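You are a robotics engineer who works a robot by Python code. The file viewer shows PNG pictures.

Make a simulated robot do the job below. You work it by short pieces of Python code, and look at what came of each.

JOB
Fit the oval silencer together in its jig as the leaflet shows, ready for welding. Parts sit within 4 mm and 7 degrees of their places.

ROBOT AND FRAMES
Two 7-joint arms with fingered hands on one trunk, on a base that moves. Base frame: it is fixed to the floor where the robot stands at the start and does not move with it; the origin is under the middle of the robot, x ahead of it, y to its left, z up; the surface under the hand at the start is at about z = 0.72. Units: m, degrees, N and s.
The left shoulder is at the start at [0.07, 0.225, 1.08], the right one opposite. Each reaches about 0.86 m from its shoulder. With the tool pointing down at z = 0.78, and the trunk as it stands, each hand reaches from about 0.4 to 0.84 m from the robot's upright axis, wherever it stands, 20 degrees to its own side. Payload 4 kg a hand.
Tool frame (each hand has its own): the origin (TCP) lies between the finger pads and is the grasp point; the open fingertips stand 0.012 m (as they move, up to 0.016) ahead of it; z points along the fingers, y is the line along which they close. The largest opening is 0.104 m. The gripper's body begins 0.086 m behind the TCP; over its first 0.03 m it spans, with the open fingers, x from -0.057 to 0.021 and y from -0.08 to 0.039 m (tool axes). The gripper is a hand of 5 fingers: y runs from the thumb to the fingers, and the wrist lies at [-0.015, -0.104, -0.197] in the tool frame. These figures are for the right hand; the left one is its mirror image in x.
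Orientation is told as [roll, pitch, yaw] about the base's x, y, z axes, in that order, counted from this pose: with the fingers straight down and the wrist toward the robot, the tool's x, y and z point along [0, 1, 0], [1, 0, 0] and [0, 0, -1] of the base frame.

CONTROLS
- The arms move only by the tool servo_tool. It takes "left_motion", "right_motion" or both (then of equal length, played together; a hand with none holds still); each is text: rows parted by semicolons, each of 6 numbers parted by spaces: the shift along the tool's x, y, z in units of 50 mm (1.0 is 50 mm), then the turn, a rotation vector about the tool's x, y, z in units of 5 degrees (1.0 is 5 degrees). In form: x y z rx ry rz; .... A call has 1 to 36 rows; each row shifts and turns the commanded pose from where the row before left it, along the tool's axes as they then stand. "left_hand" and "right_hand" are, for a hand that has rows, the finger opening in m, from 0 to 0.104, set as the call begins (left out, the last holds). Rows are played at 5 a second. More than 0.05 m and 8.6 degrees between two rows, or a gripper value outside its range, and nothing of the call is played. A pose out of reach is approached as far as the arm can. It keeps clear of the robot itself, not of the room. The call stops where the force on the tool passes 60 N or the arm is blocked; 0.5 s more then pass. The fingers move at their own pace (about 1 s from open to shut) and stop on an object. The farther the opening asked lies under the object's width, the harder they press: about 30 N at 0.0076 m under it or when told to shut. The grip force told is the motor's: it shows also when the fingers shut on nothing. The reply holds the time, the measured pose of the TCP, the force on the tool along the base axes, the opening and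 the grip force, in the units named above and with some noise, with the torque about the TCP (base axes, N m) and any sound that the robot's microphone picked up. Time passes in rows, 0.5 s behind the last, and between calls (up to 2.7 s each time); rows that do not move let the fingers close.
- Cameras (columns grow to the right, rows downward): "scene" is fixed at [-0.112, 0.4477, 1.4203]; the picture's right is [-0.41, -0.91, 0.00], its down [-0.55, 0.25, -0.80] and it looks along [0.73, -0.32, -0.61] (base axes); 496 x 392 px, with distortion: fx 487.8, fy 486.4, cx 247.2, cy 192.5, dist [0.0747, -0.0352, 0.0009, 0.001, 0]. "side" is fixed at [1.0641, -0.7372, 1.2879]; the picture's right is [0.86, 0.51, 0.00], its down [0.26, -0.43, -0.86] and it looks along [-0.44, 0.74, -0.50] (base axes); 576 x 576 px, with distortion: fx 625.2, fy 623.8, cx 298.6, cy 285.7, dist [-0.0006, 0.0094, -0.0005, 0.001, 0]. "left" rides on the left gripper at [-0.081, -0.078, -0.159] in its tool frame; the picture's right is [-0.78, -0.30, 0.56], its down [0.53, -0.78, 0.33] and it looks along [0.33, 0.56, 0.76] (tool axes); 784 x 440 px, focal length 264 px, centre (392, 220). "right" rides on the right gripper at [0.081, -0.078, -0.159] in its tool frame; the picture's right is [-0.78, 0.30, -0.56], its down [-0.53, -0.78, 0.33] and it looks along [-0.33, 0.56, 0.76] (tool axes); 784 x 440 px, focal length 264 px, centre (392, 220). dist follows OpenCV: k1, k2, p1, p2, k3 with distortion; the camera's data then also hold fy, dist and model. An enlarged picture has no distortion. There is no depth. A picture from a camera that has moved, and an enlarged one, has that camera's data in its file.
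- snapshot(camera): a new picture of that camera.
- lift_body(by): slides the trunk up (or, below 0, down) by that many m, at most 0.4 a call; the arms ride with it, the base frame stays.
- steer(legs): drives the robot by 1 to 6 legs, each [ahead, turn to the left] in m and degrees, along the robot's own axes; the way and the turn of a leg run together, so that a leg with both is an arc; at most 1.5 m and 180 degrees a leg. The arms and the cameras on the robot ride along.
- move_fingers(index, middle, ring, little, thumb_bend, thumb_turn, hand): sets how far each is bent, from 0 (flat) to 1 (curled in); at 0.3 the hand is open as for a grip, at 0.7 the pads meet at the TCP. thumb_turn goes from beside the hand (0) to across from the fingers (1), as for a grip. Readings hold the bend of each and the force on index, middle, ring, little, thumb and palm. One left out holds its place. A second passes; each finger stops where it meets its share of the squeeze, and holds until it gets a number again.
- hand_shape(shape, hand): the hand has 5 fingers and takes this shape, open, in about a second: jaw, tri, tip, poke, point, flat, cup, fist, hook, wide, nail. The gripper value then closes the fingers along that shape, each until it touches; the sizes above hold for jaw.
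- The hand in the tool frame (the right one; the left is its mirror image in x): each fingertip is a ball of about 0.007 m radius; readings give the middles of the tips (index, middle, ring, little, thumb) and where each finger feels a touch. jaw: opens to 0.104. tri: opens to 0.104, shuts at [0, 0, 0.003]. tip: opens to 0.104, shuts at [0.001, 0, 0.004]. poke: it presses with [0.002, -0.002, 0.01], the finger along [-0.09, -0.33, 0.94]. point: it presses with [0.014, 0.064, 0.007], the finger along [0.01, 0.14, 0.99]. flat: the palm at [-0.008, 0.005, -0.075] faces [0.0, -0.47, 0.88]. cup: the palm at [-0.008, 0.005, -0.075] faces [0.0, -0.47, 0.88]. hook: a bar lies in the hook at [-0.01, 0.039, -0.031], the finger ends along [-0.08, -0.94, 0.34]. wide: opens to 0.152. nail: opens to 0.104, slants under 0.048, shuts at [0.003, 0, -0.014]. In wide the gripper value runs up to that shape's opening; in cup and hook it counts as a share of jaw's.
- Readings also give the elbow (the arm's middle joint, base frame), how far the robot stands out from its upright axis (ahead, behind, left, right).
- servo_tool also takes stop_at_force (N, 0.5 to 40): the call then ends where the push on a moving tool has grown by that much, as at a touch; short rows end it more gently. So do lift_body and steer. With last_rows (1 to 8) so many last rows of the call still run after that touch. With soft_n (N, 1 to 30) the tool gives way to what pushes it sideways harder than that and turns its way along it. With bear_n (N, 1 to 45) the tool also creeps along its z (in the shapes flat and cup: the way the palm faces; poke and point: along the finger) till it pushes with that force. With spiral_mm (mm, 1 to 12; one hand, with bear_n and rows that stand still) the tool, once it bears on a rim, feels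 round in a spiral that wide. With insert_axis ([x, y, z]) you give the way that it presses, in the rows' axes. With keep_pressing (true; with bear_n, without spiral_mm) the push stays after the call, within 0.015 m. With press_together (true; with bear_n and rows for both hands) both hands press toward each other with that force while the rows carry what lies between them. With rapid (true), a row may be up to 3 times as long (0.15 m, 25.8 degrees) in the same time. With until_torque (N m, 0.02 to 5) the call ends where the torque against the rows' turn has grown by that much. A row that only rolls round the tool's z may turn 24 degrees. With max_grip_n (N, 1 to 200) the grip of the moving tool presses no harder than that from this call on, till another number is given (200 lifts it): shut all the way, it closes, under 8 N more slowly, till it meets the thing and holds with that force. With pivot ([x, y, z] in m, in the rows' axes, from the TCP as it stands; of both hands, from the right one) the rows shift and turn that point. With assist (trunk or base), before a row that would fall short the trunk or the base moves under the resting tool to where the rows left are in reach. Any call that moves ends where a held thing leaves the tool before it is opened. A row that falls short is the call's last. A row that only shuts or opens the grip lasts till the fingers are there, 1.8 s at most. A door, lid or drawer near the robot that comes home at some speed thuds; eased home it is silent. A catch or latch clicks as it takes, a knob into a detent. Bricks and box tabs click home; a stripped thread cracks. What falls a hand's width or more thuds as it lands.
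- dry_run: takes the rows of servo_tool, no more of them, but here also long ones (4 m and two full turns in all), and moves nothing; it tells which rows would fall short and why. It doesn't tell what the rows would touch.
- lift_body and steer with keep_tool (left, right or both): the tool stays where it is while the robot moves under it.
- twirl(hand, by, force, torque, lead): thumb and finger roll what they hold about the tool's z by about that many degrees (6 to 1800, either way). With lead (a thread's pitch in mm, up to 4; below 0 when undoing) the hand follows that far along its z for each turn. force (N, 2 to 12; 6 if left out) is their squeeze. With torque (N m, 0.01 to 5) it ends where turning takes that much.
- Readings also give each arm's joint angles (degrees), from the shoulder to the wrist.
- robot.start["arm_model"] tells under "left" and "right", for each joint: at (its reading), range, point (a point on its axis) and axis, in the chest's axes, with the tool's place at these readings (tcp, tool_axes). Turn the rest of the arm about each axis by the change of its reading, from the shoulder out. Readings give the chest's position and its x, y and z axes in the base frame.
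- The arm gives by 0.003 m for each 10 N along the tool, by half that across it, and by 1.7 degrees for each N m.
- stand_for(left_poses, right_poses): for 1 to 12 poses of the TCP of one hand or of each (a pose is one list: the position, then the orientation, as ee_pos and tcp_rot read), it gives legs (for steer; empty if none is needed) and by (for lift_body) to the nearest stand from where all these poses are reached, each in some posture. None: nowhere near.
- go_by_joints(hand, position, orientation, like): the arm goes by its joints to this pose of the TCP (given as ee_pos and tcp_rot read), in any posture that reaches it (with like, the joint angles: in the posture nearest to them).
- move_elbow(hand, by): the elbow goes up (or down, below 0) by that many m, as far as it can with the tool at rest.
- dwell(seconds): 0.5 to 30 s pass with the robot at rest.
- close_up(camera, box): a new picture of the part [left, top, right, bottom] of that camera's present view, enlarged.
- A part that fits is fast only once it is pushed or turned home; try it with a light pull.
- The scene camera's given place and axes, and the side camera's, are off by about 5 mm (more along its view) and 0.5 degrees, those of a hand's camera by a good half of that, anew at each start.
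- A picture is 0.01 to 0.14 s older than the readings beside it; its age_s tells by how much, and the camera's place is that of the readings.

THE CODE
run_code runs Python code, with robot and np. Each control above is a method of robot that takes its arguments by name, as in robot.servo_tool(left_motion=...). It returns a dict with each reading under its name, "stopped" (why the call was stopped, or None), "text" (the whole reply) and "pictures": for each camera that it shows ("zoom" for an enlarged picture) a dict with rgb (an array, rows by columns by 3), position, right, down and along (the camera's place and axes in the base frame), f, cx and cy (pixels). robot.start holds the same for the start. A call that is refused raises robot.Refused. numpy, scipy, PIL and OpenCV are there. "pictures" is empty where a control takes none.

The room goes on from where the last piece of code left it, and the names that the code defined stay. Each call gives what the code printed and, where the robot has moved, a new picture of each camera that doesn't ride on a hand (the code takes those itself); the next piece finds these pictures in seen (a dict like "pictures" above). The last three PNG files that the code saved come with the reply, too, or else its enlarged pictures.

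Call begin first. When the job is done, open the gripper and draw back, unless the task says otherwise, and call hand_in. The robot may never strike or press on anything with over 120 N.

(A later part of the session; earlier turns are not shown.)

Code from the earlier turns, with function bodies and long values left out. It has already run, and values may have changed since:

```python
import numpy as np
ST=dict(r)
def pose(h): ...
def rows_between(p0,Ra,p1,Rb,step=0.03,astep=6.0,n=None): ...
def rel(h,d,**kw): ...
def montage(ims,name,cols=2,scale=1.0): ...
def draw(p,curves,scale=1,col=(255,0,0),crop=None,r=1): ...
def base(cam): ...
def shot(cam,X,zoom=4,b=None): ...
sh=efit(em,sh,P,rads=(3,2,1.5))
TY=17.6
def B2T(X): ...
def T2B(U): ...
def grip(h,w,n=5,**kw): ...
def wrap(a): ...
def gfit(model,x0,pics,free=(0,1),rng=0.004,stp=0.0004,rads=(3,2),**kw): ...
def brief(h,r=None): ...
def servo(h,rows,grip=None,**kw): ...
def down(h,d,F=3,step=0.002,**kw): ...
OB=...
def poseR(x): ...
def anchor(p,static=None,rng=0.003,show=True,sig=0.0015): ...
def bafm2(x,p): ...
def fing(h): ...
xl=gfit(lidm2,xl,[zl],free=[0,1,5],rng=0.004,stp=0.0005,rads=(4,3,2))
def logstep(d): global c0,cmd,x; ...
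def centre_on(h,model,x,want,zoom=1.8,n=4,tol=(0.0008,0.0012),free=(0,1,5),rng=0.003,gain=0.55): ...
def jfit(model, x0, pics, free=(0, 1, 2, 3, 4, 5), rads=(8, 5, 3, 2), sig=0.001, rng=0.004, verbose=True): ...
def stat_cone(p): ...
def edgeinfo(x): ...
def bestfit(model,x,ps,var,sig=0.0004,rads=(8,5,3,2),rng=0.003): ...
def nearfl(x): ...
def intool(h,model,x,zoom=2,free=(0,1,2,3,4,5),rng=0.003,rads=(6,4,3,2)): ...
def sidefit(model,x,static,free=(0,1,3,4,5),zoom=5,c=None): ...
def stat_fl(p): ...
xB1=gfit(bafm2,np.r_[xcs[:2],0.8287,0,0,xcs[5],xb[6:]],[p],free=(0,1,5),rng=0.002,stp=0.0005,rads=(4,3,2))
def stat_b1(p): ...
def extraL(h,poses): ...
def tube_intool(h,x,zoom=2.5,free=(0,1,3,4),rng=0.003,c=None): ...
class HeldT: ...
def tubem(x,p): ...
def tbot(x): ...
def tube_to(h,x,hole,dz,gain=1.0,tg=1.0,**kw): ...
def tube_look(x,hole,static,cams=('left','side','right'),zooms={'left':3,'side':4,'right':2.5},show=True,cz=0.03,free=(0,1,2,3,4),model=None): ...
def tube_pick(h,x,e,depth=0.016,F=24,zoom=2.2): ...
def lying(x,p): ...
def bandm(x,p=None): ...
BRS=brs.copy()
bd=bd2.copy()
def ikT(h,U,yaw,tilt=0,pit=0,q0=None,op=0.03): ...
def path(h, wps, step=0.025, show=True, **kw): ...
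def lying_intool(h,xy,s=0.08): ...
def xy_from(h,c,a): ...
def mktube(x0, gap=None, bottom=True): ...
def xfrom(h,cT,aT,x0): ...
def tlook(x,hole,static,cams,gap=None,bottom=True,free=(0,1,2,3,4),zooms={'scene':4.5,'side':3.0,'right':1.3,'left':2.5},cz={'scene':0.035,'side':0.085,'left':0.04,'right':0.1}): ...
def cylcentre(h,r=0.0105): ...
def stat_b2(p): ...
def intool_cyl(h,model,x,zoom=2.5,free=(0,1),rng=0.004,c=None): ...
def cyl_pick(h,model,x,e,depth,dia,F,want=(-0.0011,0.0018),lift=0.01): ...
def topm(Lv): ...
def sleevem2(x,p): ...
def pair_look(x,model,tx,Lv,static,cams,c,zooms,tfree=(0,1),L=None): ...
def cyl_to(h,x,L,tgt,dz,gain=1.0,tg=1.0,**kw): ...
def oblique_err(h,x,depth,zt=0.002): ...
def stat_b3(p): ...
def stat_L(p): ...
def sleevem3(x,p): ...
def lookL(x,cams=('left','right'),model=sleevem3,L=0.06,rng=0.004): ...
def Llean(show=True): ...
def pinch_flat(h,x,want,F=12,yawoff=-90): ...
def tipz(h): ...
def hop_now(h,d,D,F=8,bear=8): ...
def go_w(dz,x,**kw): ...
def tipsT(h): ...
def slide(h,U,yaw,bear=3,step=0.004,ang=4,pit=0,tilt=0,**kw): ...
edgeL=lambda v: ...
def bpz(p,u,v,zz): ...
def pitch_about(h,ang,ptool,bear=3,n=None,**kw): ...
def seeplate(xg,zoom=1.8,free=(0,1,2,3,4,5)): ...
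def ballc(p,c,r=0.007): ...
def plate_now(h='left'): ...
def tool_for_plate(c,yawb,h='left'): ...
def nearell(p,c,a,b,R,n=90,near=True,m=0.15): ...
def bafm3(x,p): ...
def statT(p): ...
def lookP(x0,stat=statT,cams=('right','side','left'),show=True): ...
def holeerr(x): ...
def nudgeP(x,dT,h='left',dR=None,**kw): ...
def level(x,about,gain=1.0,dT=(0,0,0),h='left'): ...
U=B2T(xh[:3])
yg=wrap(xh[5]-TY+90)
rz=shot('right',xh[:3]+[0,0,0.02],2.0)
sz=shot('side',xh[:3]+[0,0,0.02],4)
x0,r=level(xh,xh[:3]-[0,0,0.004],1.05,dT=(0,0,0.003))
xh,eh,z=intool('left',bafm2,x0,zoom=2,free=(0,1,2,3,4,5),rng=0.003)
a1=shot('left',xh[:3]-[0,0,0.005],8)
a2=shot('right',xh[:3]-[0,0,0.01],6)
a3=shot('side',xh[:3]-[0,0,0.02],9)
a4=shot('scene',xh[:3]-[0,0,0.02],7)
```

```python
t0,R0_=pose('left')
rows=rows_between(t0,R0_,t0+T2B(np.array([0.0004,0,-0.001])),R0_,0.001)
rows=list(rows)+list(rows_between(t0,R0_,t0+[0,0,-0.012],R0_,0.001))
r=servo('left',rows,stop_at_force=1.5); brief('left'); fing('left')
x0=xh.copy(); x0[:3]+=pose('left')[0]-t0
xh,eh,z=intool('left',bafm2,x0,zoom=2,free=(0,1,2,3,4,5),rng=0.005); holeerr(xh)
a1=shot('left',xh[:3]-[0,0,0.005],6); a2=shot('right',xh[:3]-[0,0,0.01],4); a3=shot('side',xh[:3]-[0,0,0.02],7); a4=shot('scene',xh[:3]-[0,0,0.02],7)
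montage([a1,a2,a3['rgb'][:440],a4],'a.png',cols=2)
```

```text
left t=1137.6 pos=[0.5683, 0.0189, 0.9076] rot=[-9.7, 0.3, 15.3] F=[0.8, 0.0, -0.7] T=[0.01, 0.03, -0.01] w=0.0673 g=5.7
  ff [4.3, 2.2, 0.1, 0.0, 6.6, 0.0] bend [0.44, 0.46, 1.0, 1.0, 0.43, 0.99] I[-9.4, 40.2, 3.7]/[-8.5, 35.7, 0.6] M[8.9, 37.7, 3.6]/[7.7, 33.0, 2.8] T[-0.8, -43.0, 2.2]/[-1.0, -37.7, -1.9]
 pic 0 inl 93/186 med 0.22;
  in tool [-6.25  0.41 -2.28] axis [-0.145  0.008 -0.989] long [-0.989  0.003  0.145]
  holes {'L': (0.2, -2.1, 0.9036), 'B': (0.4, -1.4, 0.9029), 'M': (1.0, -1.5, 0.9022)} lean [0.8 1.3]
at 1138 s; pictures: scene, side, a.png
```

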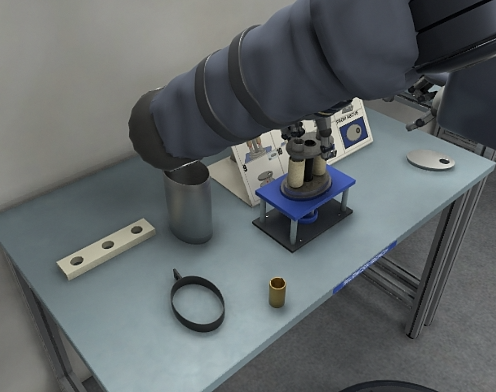

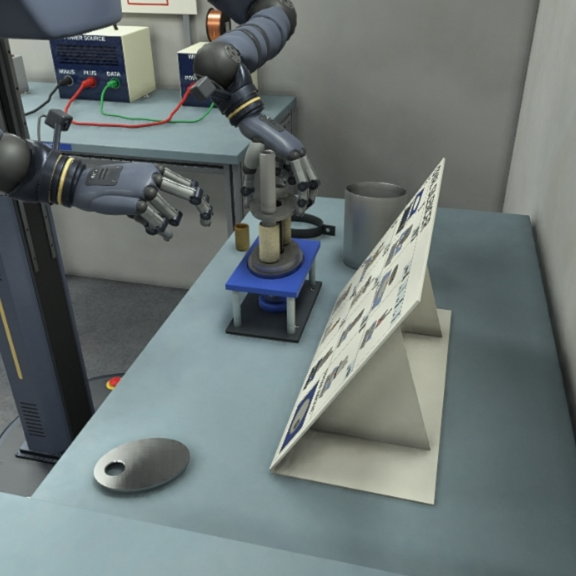

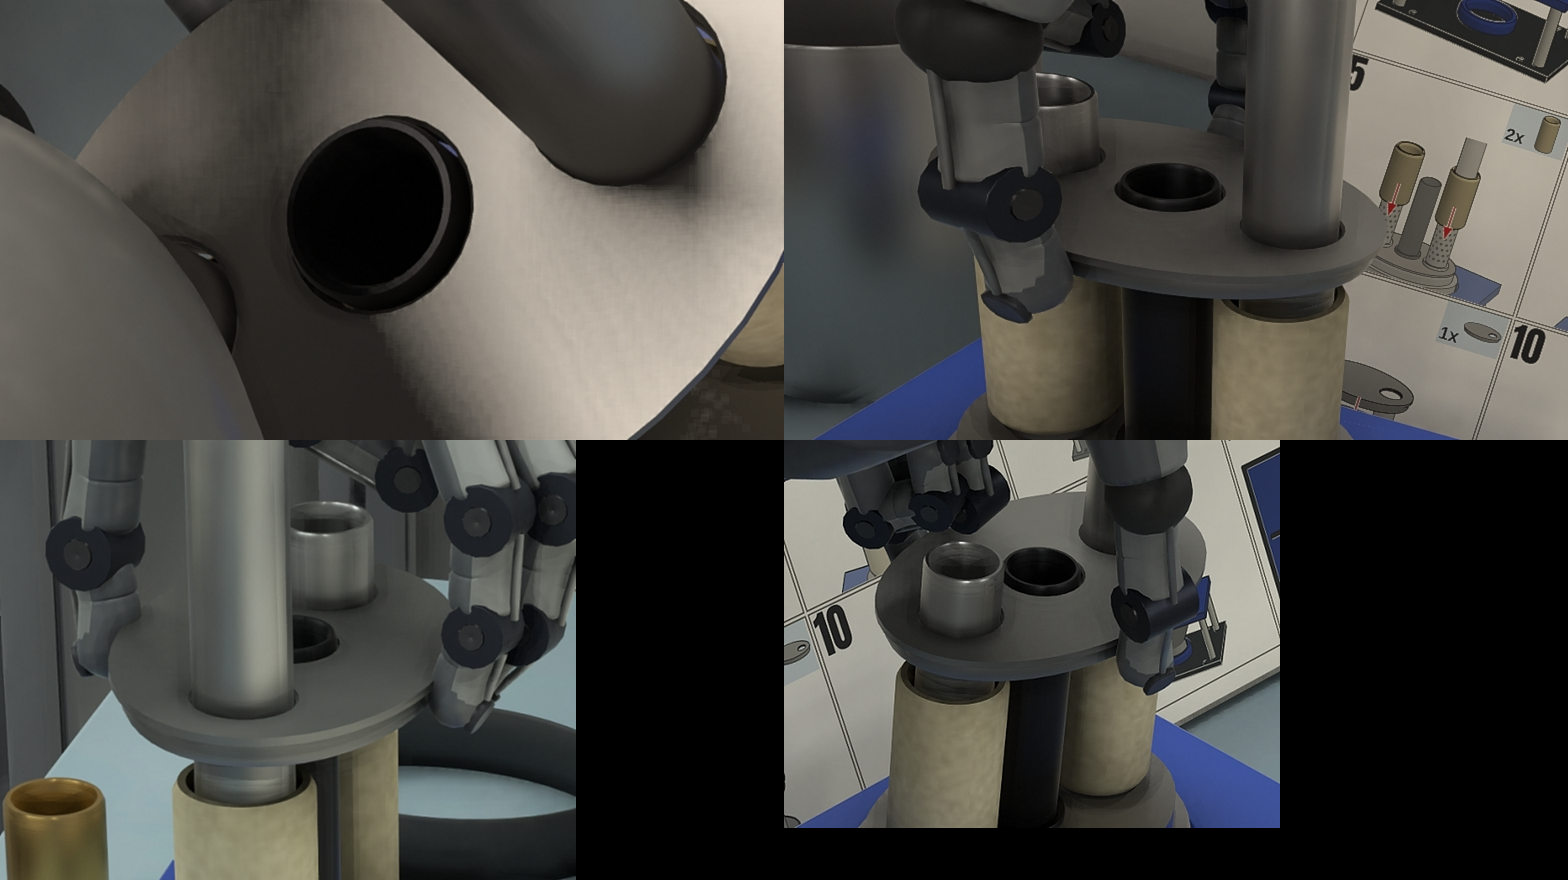

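```python
t0,R0_=pose('left')
r=down('left',0.009,F=1.5,step=0.001); fing('left')
r=grip('left',0.074,4); brief('left'); fing('left')
r=grip('left',0.090,4); brief('left'); fing('left')
x0=xh.copy(); x0[2]=0.901
xh,eh,z=intool('left',bafm2,x0,zoom=2,free=(0,1,2,3,4,5),rng=0.004); holeerr(xh)
a2=shot('right',xh[:3]-[0,0,0.02],3); a3=shot('side',xh[:3]-[0,0,0.02],6); a4=shot('scene',xh[:3]-[0,0,0.02],6)
montage([z,a2,a3['rgb'][:440],a4],'a.png',cols=2)
```

```text
left t=1139.9 pos=[0.5676, 0.0176, 0.9008] rot=[-9.6, 0.3, 15.3] F=[1.0, 0.7, -0.9] T=[0.05, 0.05, 0.02] w=0.0670 g=5.8 STOPPED: stopped in row 9 (left hand): the force on the tool changed by as much as was asked; the commanded pose now lies on the row's line, as far along as the tool got | stopped in row 9 (left hand): the force on the tool changed by as much as was asked; the commanded pose now lies on the row's line, as far along as the tool got
  ff [4.3, 2.4, 0.0, 0.1, 6.6, 0.0] bend [0.44, 0.46, 1.0, 1.0, 0.43, 0.99] I[-9.4, 40.2, 3.7]/[-9.0, 35.5, 0.6] M[8.9, 37.7, 3.6]/[8.2, 33.2, 3.6] T[-0.1, -43.3, 2.9]/[-1.0, -38.1, -1.6]
left t=1141.3 pos=[0.5674, 0.0174, 0.9011] rot=[-9.7, 0.3, 15.3] F=[0.33, -0.03, -0.26] T=[-0.01, 0.01, 0.01] w=0.0724 g=0.2
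  ff [0.1, 0.3, 0.0, 0.1, 0.2, 0.1] bend [0.42, 0.43, 1.0, 1.0, 0.42, 0.99] I[-8.4, 44.1, 3.8]/None M[9.3, 41.7, 3.3]/None T[-0.3, -46.0, 3.0]/None
left t=1142.9 pos=[0.5689, 0.017, 0.9035] rot=[-9.4, -0.1, 15.3] F=[-0.39, 0.35, 3.29] T=[0.17, -0.01, 0.01] w=0.0892 g=0.0
  ff [0.0, 0.1, 5.9, 0.1, 0.0, 0.1] bend [0.36, 0.36, 0.94, 0.96, 0.36, 0.98] I[-8.6, 52.2, 4.4]/None M[10.0, 52.0, 4.0]/None R[24.4, -7.2, -53.5]/[29.1, 12.4, -28.9] T[-0.3, -52.2, 2.6]/None
 pic 0 inl 84/186 med 0.19;
  in tool [-2.46  0.1   4.7 ] axis [-0.155  0.012 -0.988] long [-0.988 -0.02   0.155]
  holes {'L': (-0.7, -1.3, 0.8915), 'B': (0.2, -0.7, 0.8913), 'M': (1.5, -0.8, 0.891)} lean [0.6 0.4]
at 1143 s; pictures: scene, side, a.png
```

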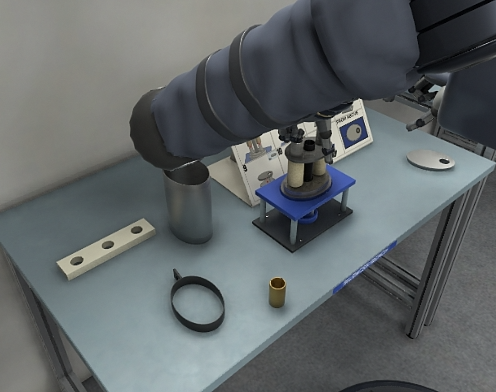

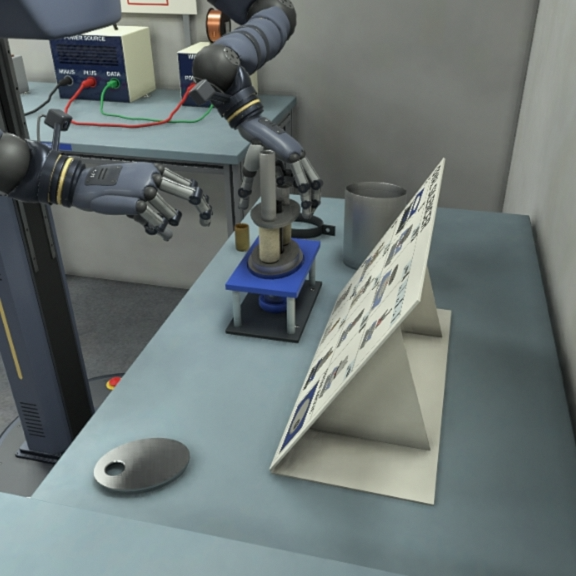

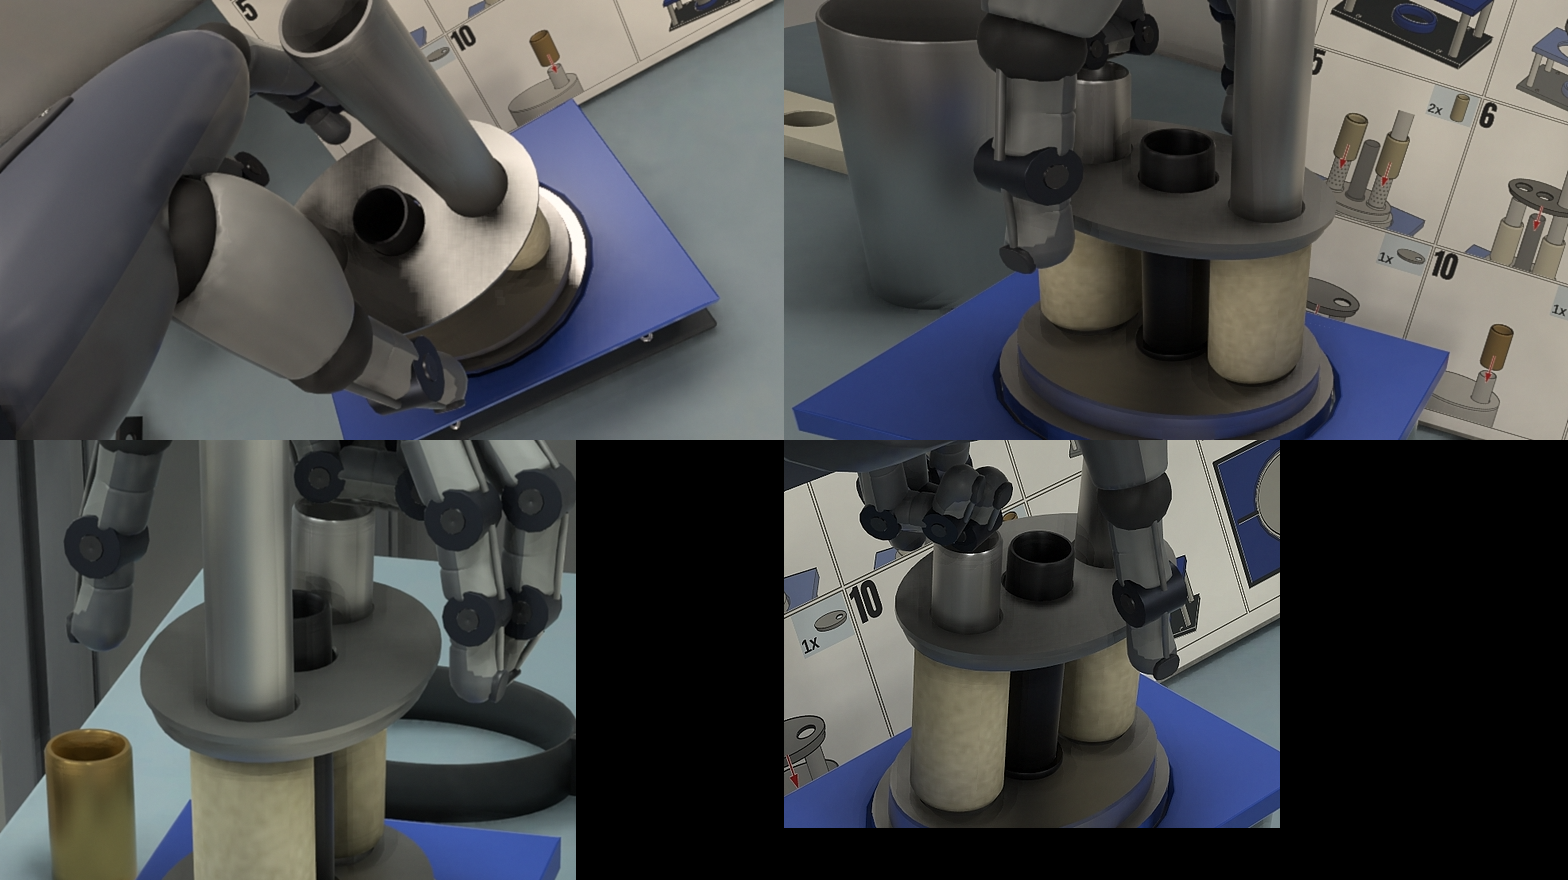

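```python
r=rel('left',[0,0,0.03],step=0.005,quiet=True); brief('left')
t,R=pose('left'); U=B2T(t)
r=path('left',[(U+[0,0.025,0.04],R),(U+[0.02,0.13,0.12],R)],step=0.02)
xB2=xh.copy()
ps=[anchor(shot(cam,xB2[:3]-[0,0,0.01],zm),stat_b3,show=False) for cam,zm in (('right',1.5),('side',3.5),('scene',4))]
xB2=gfit(bafm3,xB2,ps[:2],free=(0,1,2,3,4,5),rng=0.002,stp=0.0005,rads=(4,3,2)); holeerr(xB2); print(xB2[:6]-np.r_[xB1[:5],xB1[5]-180])
montage([draw(p_,bafm3(xB2,p_)[:1]+stat_b3(p_)) for p_ in ps],'a.png',cols=2)
```

```text
left t=1144.6 pos=[0.5681, 0.0191, 0.9315] rot=[-9.6, 0.3, 15.3] F=[0.21, 0.29, 0.08] T=[0.0, 0.0, 0.0] w=0.0892 g=0.1
  T [ 0.5481 -0.1274  0.9695] elbow [0.46 0.24 1.16] q [58, 22, -90, 118, 20, -86, 96] {'tubeL': (0.053, 0), 'tubeB': (0.063, 0), 'tubeM': (0.048, 1)}
  T [ 0.5648 -0.0237  1.0522] elbow [0.43 0.34 1.22] q [66, 42, -82, 131, 36, -83, 88] {}
 pic 0 inl 81/135 med 0.32; pic 1 inl 142/231 med 0.27;
  holes {'L': (-0.2, -1.0, 0.8921), 'B': (-0.3, -0.3, 0.8919), 'M': (-0.1, -0.3, 0.8918)} lean [-0.2  0.2]
[-0.0003 -0.0004  0.0712 -0.2137  0.1662 -0.4999]
at 1148 s; pictures: scene, side, a.png
```

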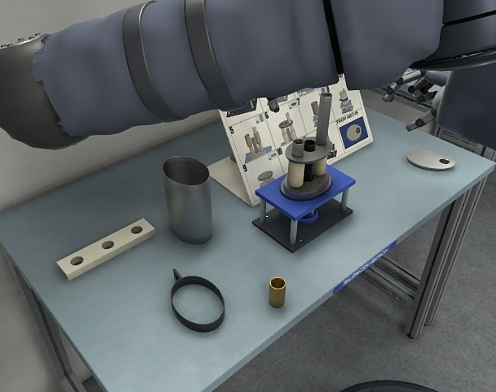

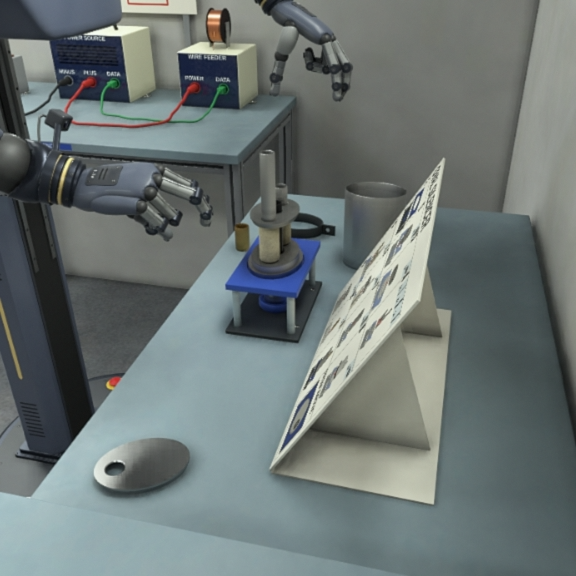

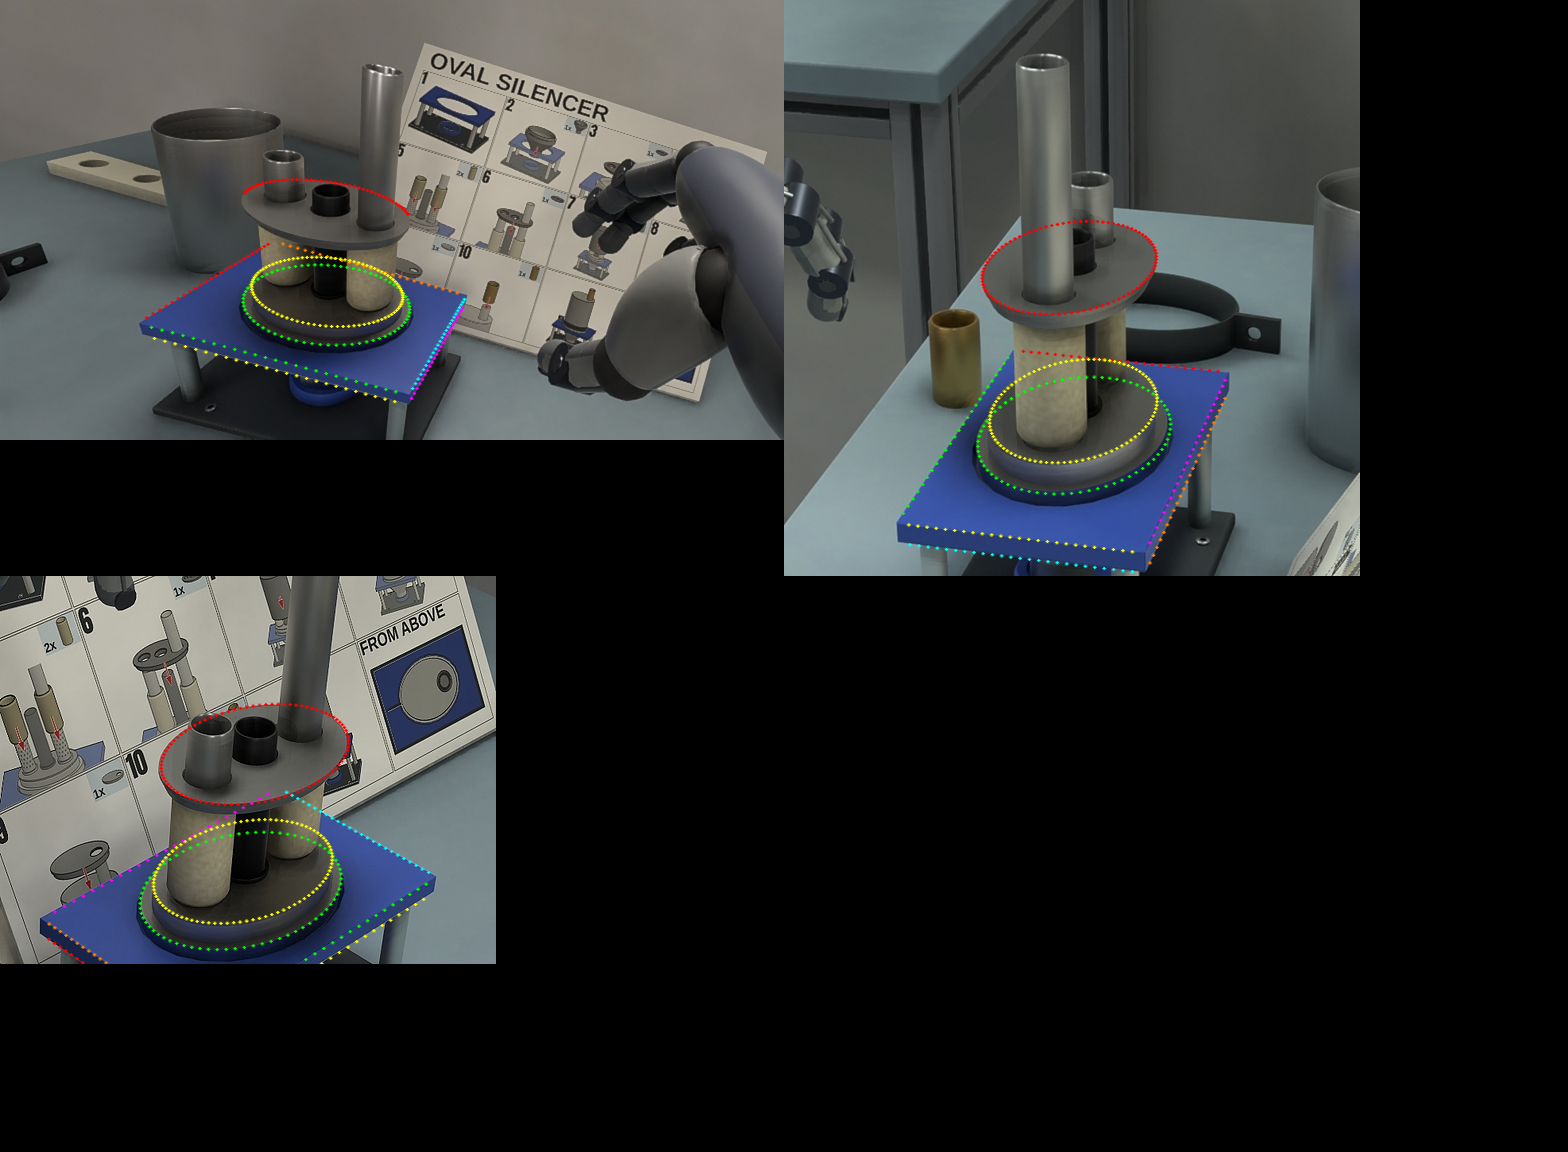

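```python
print(sh, bd, xl, BRS)
print({k:len(v) for k,v in OB.items()})
q=np.array(ST['left_joint angles'])
for y in (-91,89):
    ikT('left',(0.682,0.041,0.85),y,0,0,q); ikT('left',(0.682,0.041,0.93),y,0,0,q)
for zz in (1.15,1.05,0.95): ikT('left',(0.547,-0.158,zz),-1.5,0,0,q)
a=shot('left',T2B(np.array([0.70,-0.31,0.85])),2.5)
b=shot('scene',T2B(np.array([0.70,-0.31,0.85])),3)
montage([a,b,base('left')],'a.png',cols=2)
```

```text
[ 0.6382  0.2454  0.8696  0.055   0.0389 16.3166] [ 0.4341  0.3008  0.7445  0.0573  0.0415 10.6123] [ 0.6283 -0.3737  0.7325  0.      0.     46.2632  0.056   0.04   -0.032   0.0117] [0.3894 0.1692 0.771  0.0122]
{'shell': 1000, 'jig': 360, 'brass': 360, 'tubeL': 1200, 'tubeB': 560, 'cone': 120, 'tubeM': 680, 'slM': 440, 'slL': 440}
[0.682 0.041 0.85 ] -91 0 0 q [ 62.  30. -91.  58. -63.  52.  98.] e 0.0000 elb [0.45 0.27 1.18] {'shell': (-0.007, 5)}
[0.682 0.041 0.93 ] -91 0 0 q [ 54.  33. -63.  71.  94. -68. -68.] e 0.0000 elb [0.43 0.29 1.16] {}
[0.682 0.041 0.85 ] 89 0 0 q [  61.    9.  -92.   58.   46. -100.  144.] e 0.0000 elb [0.48 0.16 1.16] {'leaf': (0.039, 15), 'shell': (-0.007, 5)}
[0.682 0.041 0.93 ] 89 0 0 q [  78.   12. -108.   70.   68. -100.  152.] e 0.0000 elb [0.51 0.18 1.25] {}
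[ 0.547 -0.158  1.15 ] -1.5 0 0 q [ 111.    8. -103.  118.   68.  -84.  111.] e 0.0000 elb [0.5  0.15 1.44] {}
[ 0.547 -0.158  1.05 ] -1.5 0 0 q [  91.    7. -105.  116.   49.  -89.  112.] e 0.0000 elb [0.52 0.15 1.32] {}
[ 0.547 -0.158  0.95 ] -1.5 0 0 q [ 62.  10. -97. 109.  24. -93.  98.] e 0.0000 elb [0.48 0.17 1.17] {'tubeL': (0.019, 10), 'tubeB': (0.034, 4), 'tubeM': (0.029, 1)}
at 1148 s; pictures: a.png
```

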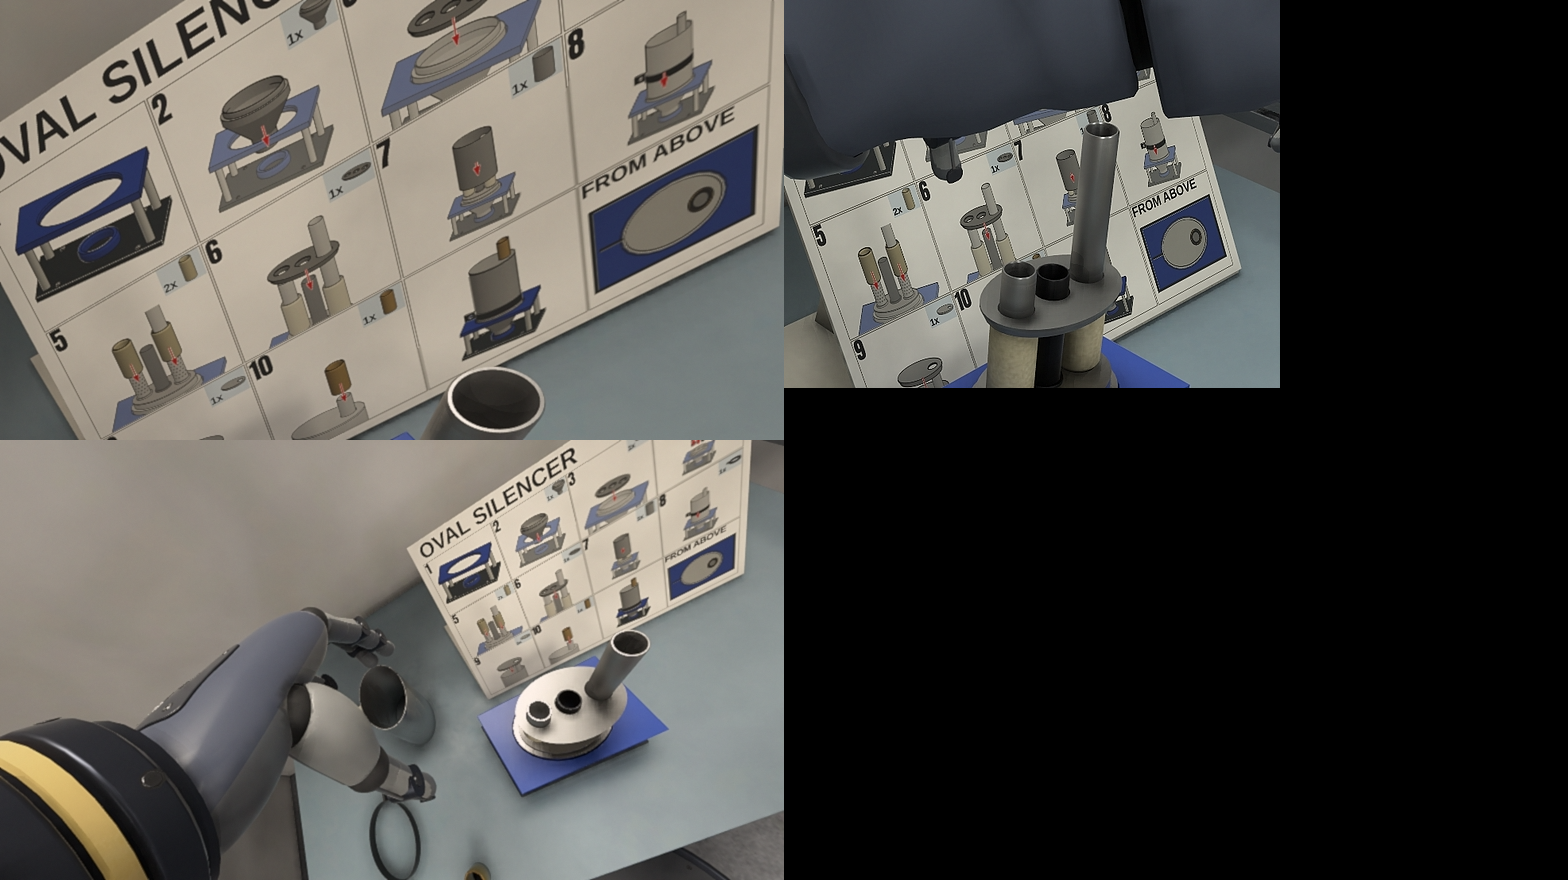

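```python
r=grip('left',0.104,3,max_grip_n=200)
r=path('left',[((0.65,0.04,1.0),-45,0,0),((0.682,0.041,0.93),-91,0,0)],step=0.025); brief('left'); fing('left')
SHH=0.149
def silE(p,c,a,b,R,z0,z1,n=14):
    d=R.T@(np.array(p['position'])-c); px,py=d[0]/a,d[1]/b; rr=np.hypot(px,py)
    if rr<1.05: return []
    a0=np.arctan2(py,px); da=np.arccos(1/rr); out=[]
    for th in (a0-da,a0+da):
        e=c+a*np.cos(th)*R[:,0]+b*np.sin(th)*R[:,1]; out.append(e+np.outer(np.linspace(z0,z1,n),R[:,2]))
    return out
def arcE(p,c,a,b,R,near=True,m=0.12,n=40):
    d=R.T@(np.array(p['position'])-c); px,py=d[0]/a,d[1]/b; rr=max(np.hypot(px,py),1.001)
    a0=np.arctan2(py,px); da=np.arccos(1/rr)
    th=a0+np.linspace(-da+m,da-m,n) if near else a0+np.linspace(da+m,2*np.pi-da-m,n)
    return c+np.outer(a*np.cos(th),R[:,0])+np.outer(b*np.sin(th),R[:,1])
def shellm(x,p):
    R=poseR(x); c=x[:3]; a,b=x[6],x[7]; H=x[8]; w=x[9]
    return [arcE(p,c,a,b,R,False,0.0,50),arcE(p,c,a-w,b-w,R,True,0.0,40),arcE(p,c-R[:,2]*H,a,b,R,True)]+silE(p,c,a,b,R,-H+0.003,-0.003)
xs=np.r_[sh[:3],0,0,sh[5],0.056,0.040,SHH,0.0017]
zl=shot('left',xs[:3]-[0,0,0.03],1.6); zs=anchor(shot('side',xs[:3]-[0,0,0.05],3),stat_b3,show=False); zc=anchor(shot('scene',T2B(np.array([0.62,-0.05,0.80])),2.2),stat_b3,show=False)
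xs1=gfit(shellm,xs,[zl],free=(0,1,2,5,6,7,9),rng=0.003,stp=0.0005,rads=(5,3,2)); print(xs1, B2T(xs1[:3]))
montage([draw(p_,shellm(xs1,p_)) for p_ in (zl,zs,zc)],'a.png',cols=2)
```

```text
T [0.6522 0.0399 1.0027] elbow [0.41 0.37 1.25] q [73, 50, -91, 106, 65, -44, 18] {}
  T [0.6814 0.039  0.9276] elbow [0.45 0.3  1.21] q [66, 36, -85, 71, 110, -57, -70] {'shell': (0.048, 4)}
left t=1153.0 pos=[0.6377, 0.2432, 0.9276] rot=[-0.2, -0.3, -73.3] F=[0.36, 0.1, -0.13] T=[-0.02, -0.01, -0.04] w=0.1039 g=0.1
  ff [0.1, 0.1, 0.1, 0.0, 0.0, 0.1] bend [0.3, 0.3, 0.95, 0.96, 0.3, 0.97] I[-8.9, 57.7, 3.0]/None M[9.4, 58.6, 4.0]/None T[0.5, -59.5, 2.7]/None
Traceback (most recent call last):
  File "code245", line 21, in <module>
    xs1=gfit(shellm,xs,[zl],free=(0,1,2,5,6,7,9),rng=0.003,stp=0.0005,rads=(5,3,2)); print(xs1, B2T(xs1[:3]))
  File "code45", line 22, in gfit
    return efit(model,gsearch(model,x0,pics,rng=rng,stp=stp),pics,rads=rads,free=free,**kw)
  File "code20", line 61, in efit
    s=least_squares(f,x[free],loss='cauchy',f_scale=max(0.5,rad/5),x_scale='jac',max_nfev=30); x[free]=s.x
  File "code20", line 56, in f
    C=M[k][j]; C=C[0] if isinstance(C,tuple) else C
      ~~~~^^^
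IndexError: list index out of range
at 1153 s; pictures: scene, side, 2137_zoom.png, 2139_zoom.png, 2141_zoom.png
```

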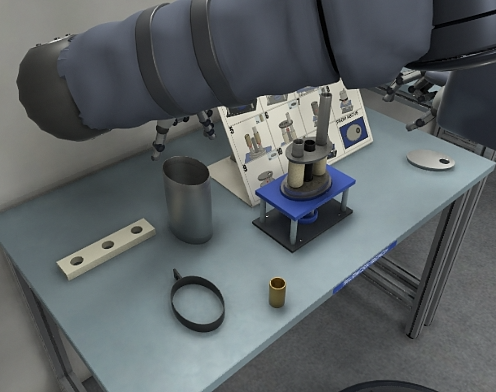

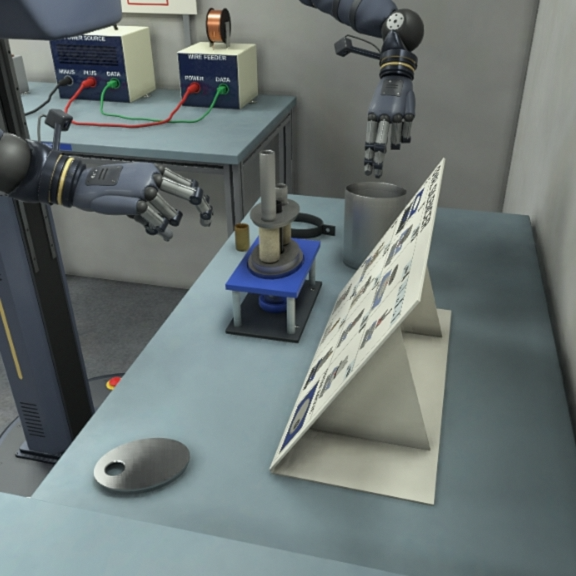

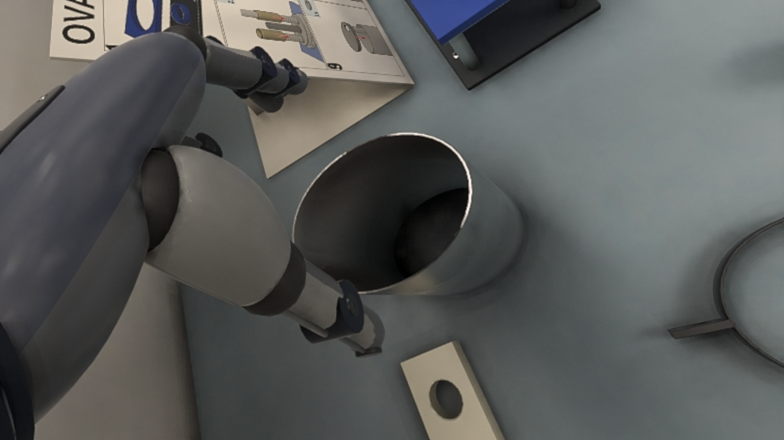

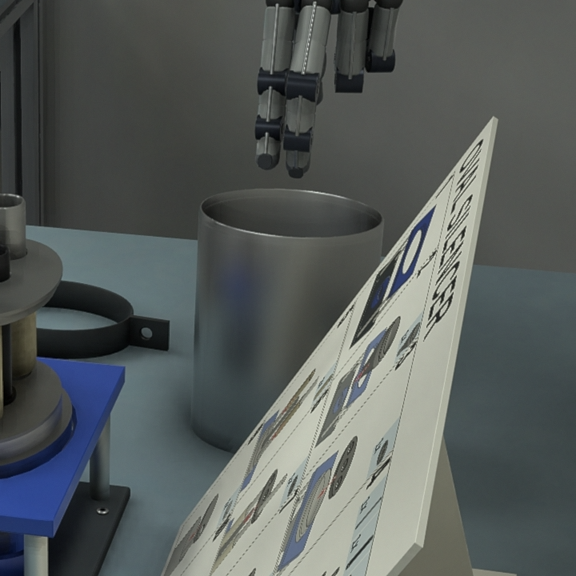

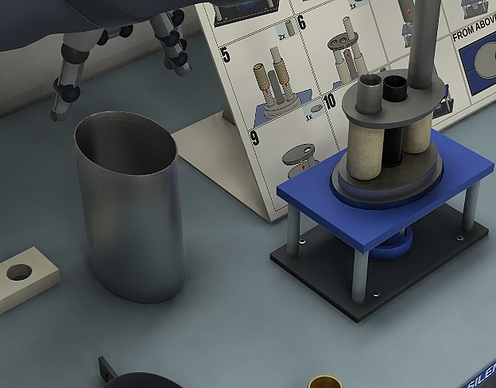

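```python
def silE(p,c,a,b,R,z0,z1,n=14):
    d=R.T@(np.array(p['position'])-c); px,py=d[0]/a,d[1]/b; rr=max(np.hypot(px,py),1.001)
    a0=np.arctan2(py,px); da=np.arccos(1/rr); out=[]
    for th in (a0-da,a0+da):
        e=c+a*np.cos(th)*R[:,0]+b*np.sin(th)*R[:,1]; out.append(e+np.outer(np.linspace(z0,z1,n),R[:,2]))
    return out
xs1=gfit(shellm,xs,[zl],free=(0,1,5),rng=0.003,stp=0.0005,rads=(5,3,2)); print(xs1, B2T(xs1[:3]))
o=jfit(shellm,xs1,[zl,zs,zc],free=(0,1,2,5,6,7),rads=(4,3,2),sig=0.001); xs2=o[0]; print(xs2,o[1], B2T(xs2[:3]))
z6=shot('left',xs2[:3]+T2B(np.array([-0.05,0,0])),6)
montage([draw(p_,m_) for p_,m_ in zip((zl,zs,zc),o[3])]+[draw(z6,shellm(xs2,z6))],'a.png',cols=2)
```

```text
pic 0 inl 67/158 med 0.50;
[ 0.6376  0.2448  0.8696  0.      0.     12.731   0.056   0.04    0.149   0.0017] [0.6818 0.0406 0.8696]
 pic 0 inl 71/158 med 0.46; pic 1 inl 104/158 med 0.28; pic 2 inl 107/158 med 0.38;
[ 0.6365  0.2449  0.869   0.      0.     16.0361  0.055   0.0394  0.149   0.0017] [ 0.0011 -0.0033  0.0031  0.     -0.0001  0.0011] [0.6808 0.041  0.869 ]
at 1153 s; pictures: a.png
```

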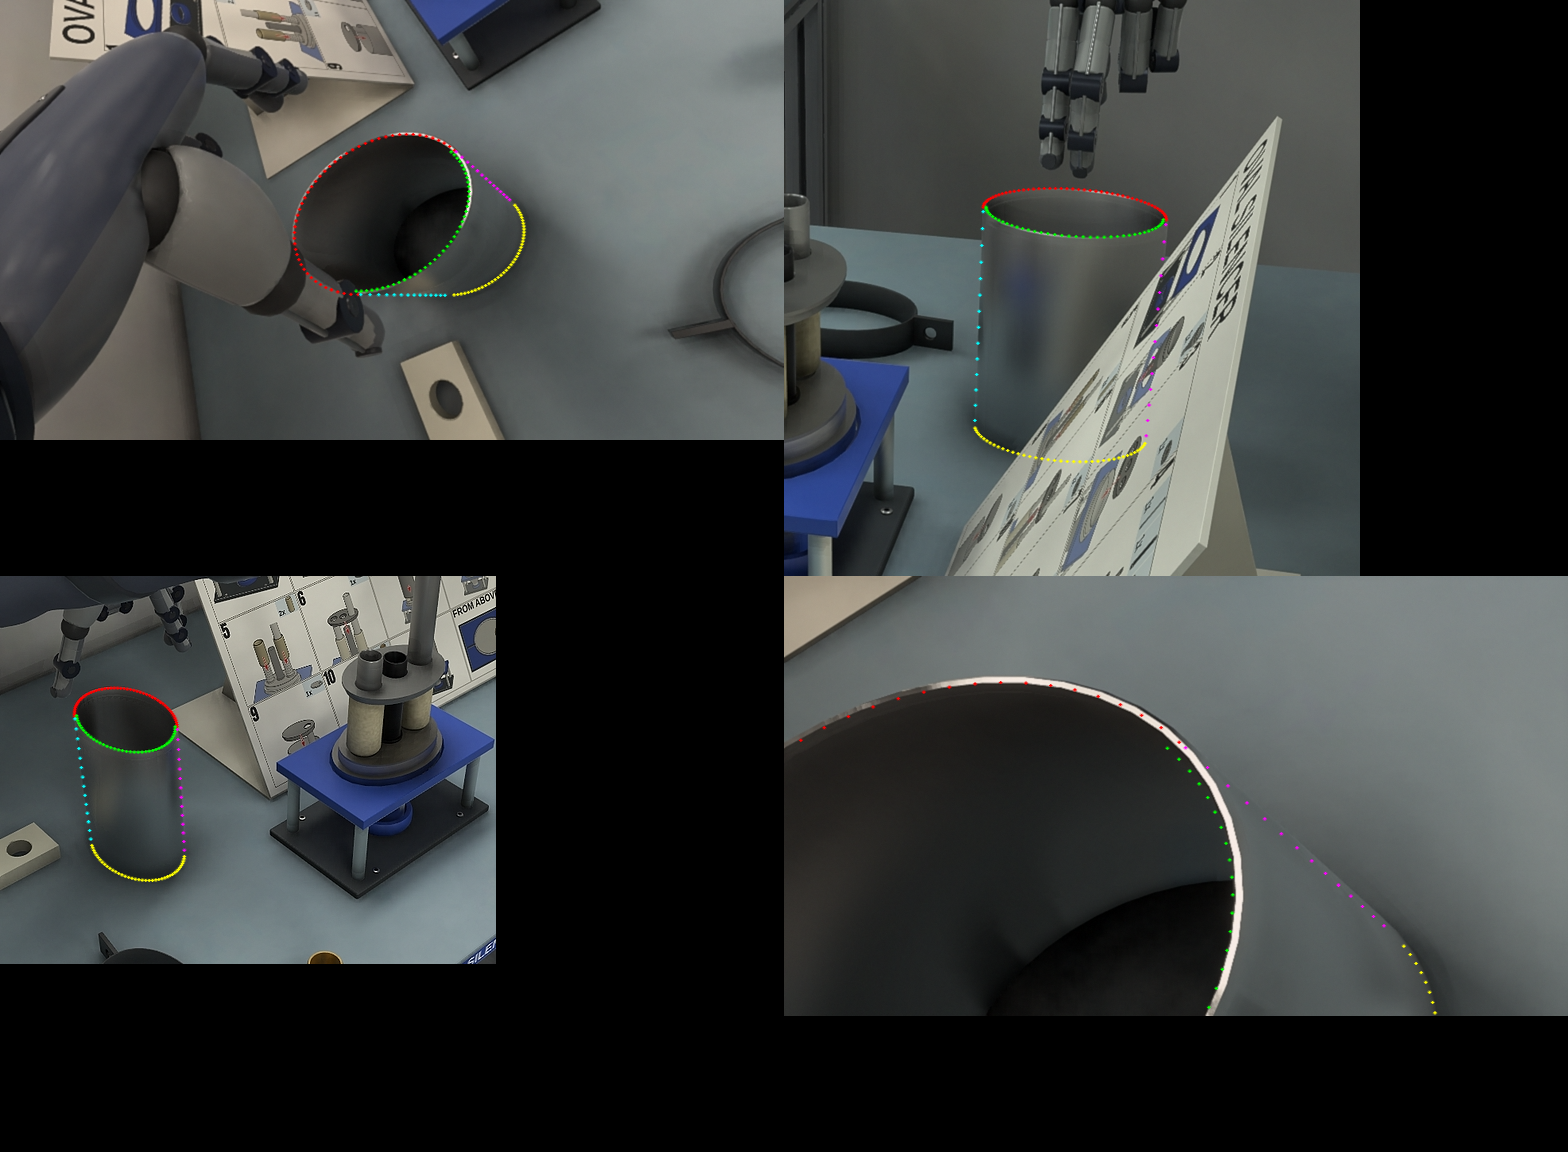

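```python
xs=xs2.copy(); xs[6:8]=[0.0557,0.0398]; xs[9]=0.0018; xs[2]=0.8698
U=B2T(xs[:3]); ys=xs[5]-TY-90
r=path('left',[((U[0],U[1],0.885),ys,1.5,0),((U[0],U[1],0.852),ys,1.5,0)],step=0.006); brief('left')
xs,z=centre_on('left',shellm,xs,(-0.001,0.0005),zoom=1.5,n=2,tol=(0.0013,0.0015))
print(xs[:6])
r=grip('left',0.086,4); brief('left'); fing('left')
r=grip('left',0.078,4,max_grip_n=10); brief('left'); fing('left')
r=grip('left',0.0,6,max_grip_n=25); brief('left'); fing('left')
xs3,es,z=intool('left',shellm,xs,zoom=1.5,free=(0,1,2,3,4,5),rng=0.003); print(xs3[:6])
montage([draw(z,shellm(xs3,z),scale=1.4)],'a.png',cols=1)
```

```text
T [0.6797 0.0416 0.8846] elbow [0.44 0.3  1.19] q [62, 34, -86, 67, 110, -54, -75] {'shell': (0.014, 0)}
  T [0.6812 0.0408 0.8541] elbow [0.44 0.28 1.17] q [59, 31, -84, 61, 110, -53, -80] {'shell': (0.008, 4)}
left t=1156.8 pos=[0.637, 0.2449, 0.8541] rot=[1.7, -0.1, -74.2] F=[0.21, -0.14, -0.26] T=[0.02, -0.01, -0.01] w=0.1039 g=0.0
  in tool [  0.47  -0.38 -15.69] yaw diff 90.37
  in tool [  2.04  -0.34 -17.15] yaw diff 90.31
  in tool [ -0.32   0.83 -16.72] yaw diff 87.28
[ 0.6383  0.2455  0.8698  0.      0.     13.08  ]
left t=1160.0 pos=[0.6392, 0.2476, 0.8513] rot=[1.7, 0.0, -74.2] F=[-0.18, -0.06, 0.11] T=[-0.02, 0.03, 0.03] w=0.0871 g=0.0
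  ff [0.0, 0.0, 0.1, 0.0, 0.0, 0.0] bend [0.37, 0.37, 0.95, 0.96, 0.37, 0.98] I[-8.2, 49.8, 4.0]/None M[9.0, 49.5, 4.2]/None T[-0.5, -51.1, 3.4]/None
left t=1161.7 pos=[0.6393, 0.2472, 0.8512] rot=[1.7, 0.0, -74.2] F=[-0.04, -0.25, -0.12] T=[0.0, -0.02, -0.01] w=0.0771 g=1.5
  ff [1.3, 1.0, 0.1, 0.0, 1.5, 0.0] bend [0.4, 0.4, 1.0, 1.0, 0.41, 0.99] I[-8.7, 45.3, 4.0]/[-8.5, 41.2, 4.6] M[8.1, 45.6, 3.6]/[7.4, 40.0, 4.3] T[0.7, -45.1, 2.8]/[-1.5, -39.2, 3.0]
left t=1163.3 pos=[0.6393, 0.2476, 0.8513] rot=[1.7, 0.0, -74.2] F=[0.42, -0.41, 0.02] T=[0.05, 0.0, 0.03] w=0.0759 g=24.5
  ff [13.4, 11.3, 0.0, 0.0, 24.1, 0.0] bend [0.4, 0.41, 1.0, 1.0, 0.43, 0.99] I[-8.6, 45.4, 4.1]/[-8.4, 41.5, 4.7] M[9.2, 45.0, 3.6]/[8.0, 40.1, 4.7] T[-0.2, -42.7, 4.5]/[-0.4, -38.0, 3.9]
 pic 0 inl 65/158 med 0.33;
  in tool [ -1.95   2.32 -17.61] axis [ 0.033 -0.016 -0.999] long [0.999 0.001 0.033]
[ 0.6376  0.2447  0.8688 -0.08    0.9222 15.7455]
at 1163 s; pictures: scene, side, a.png
```

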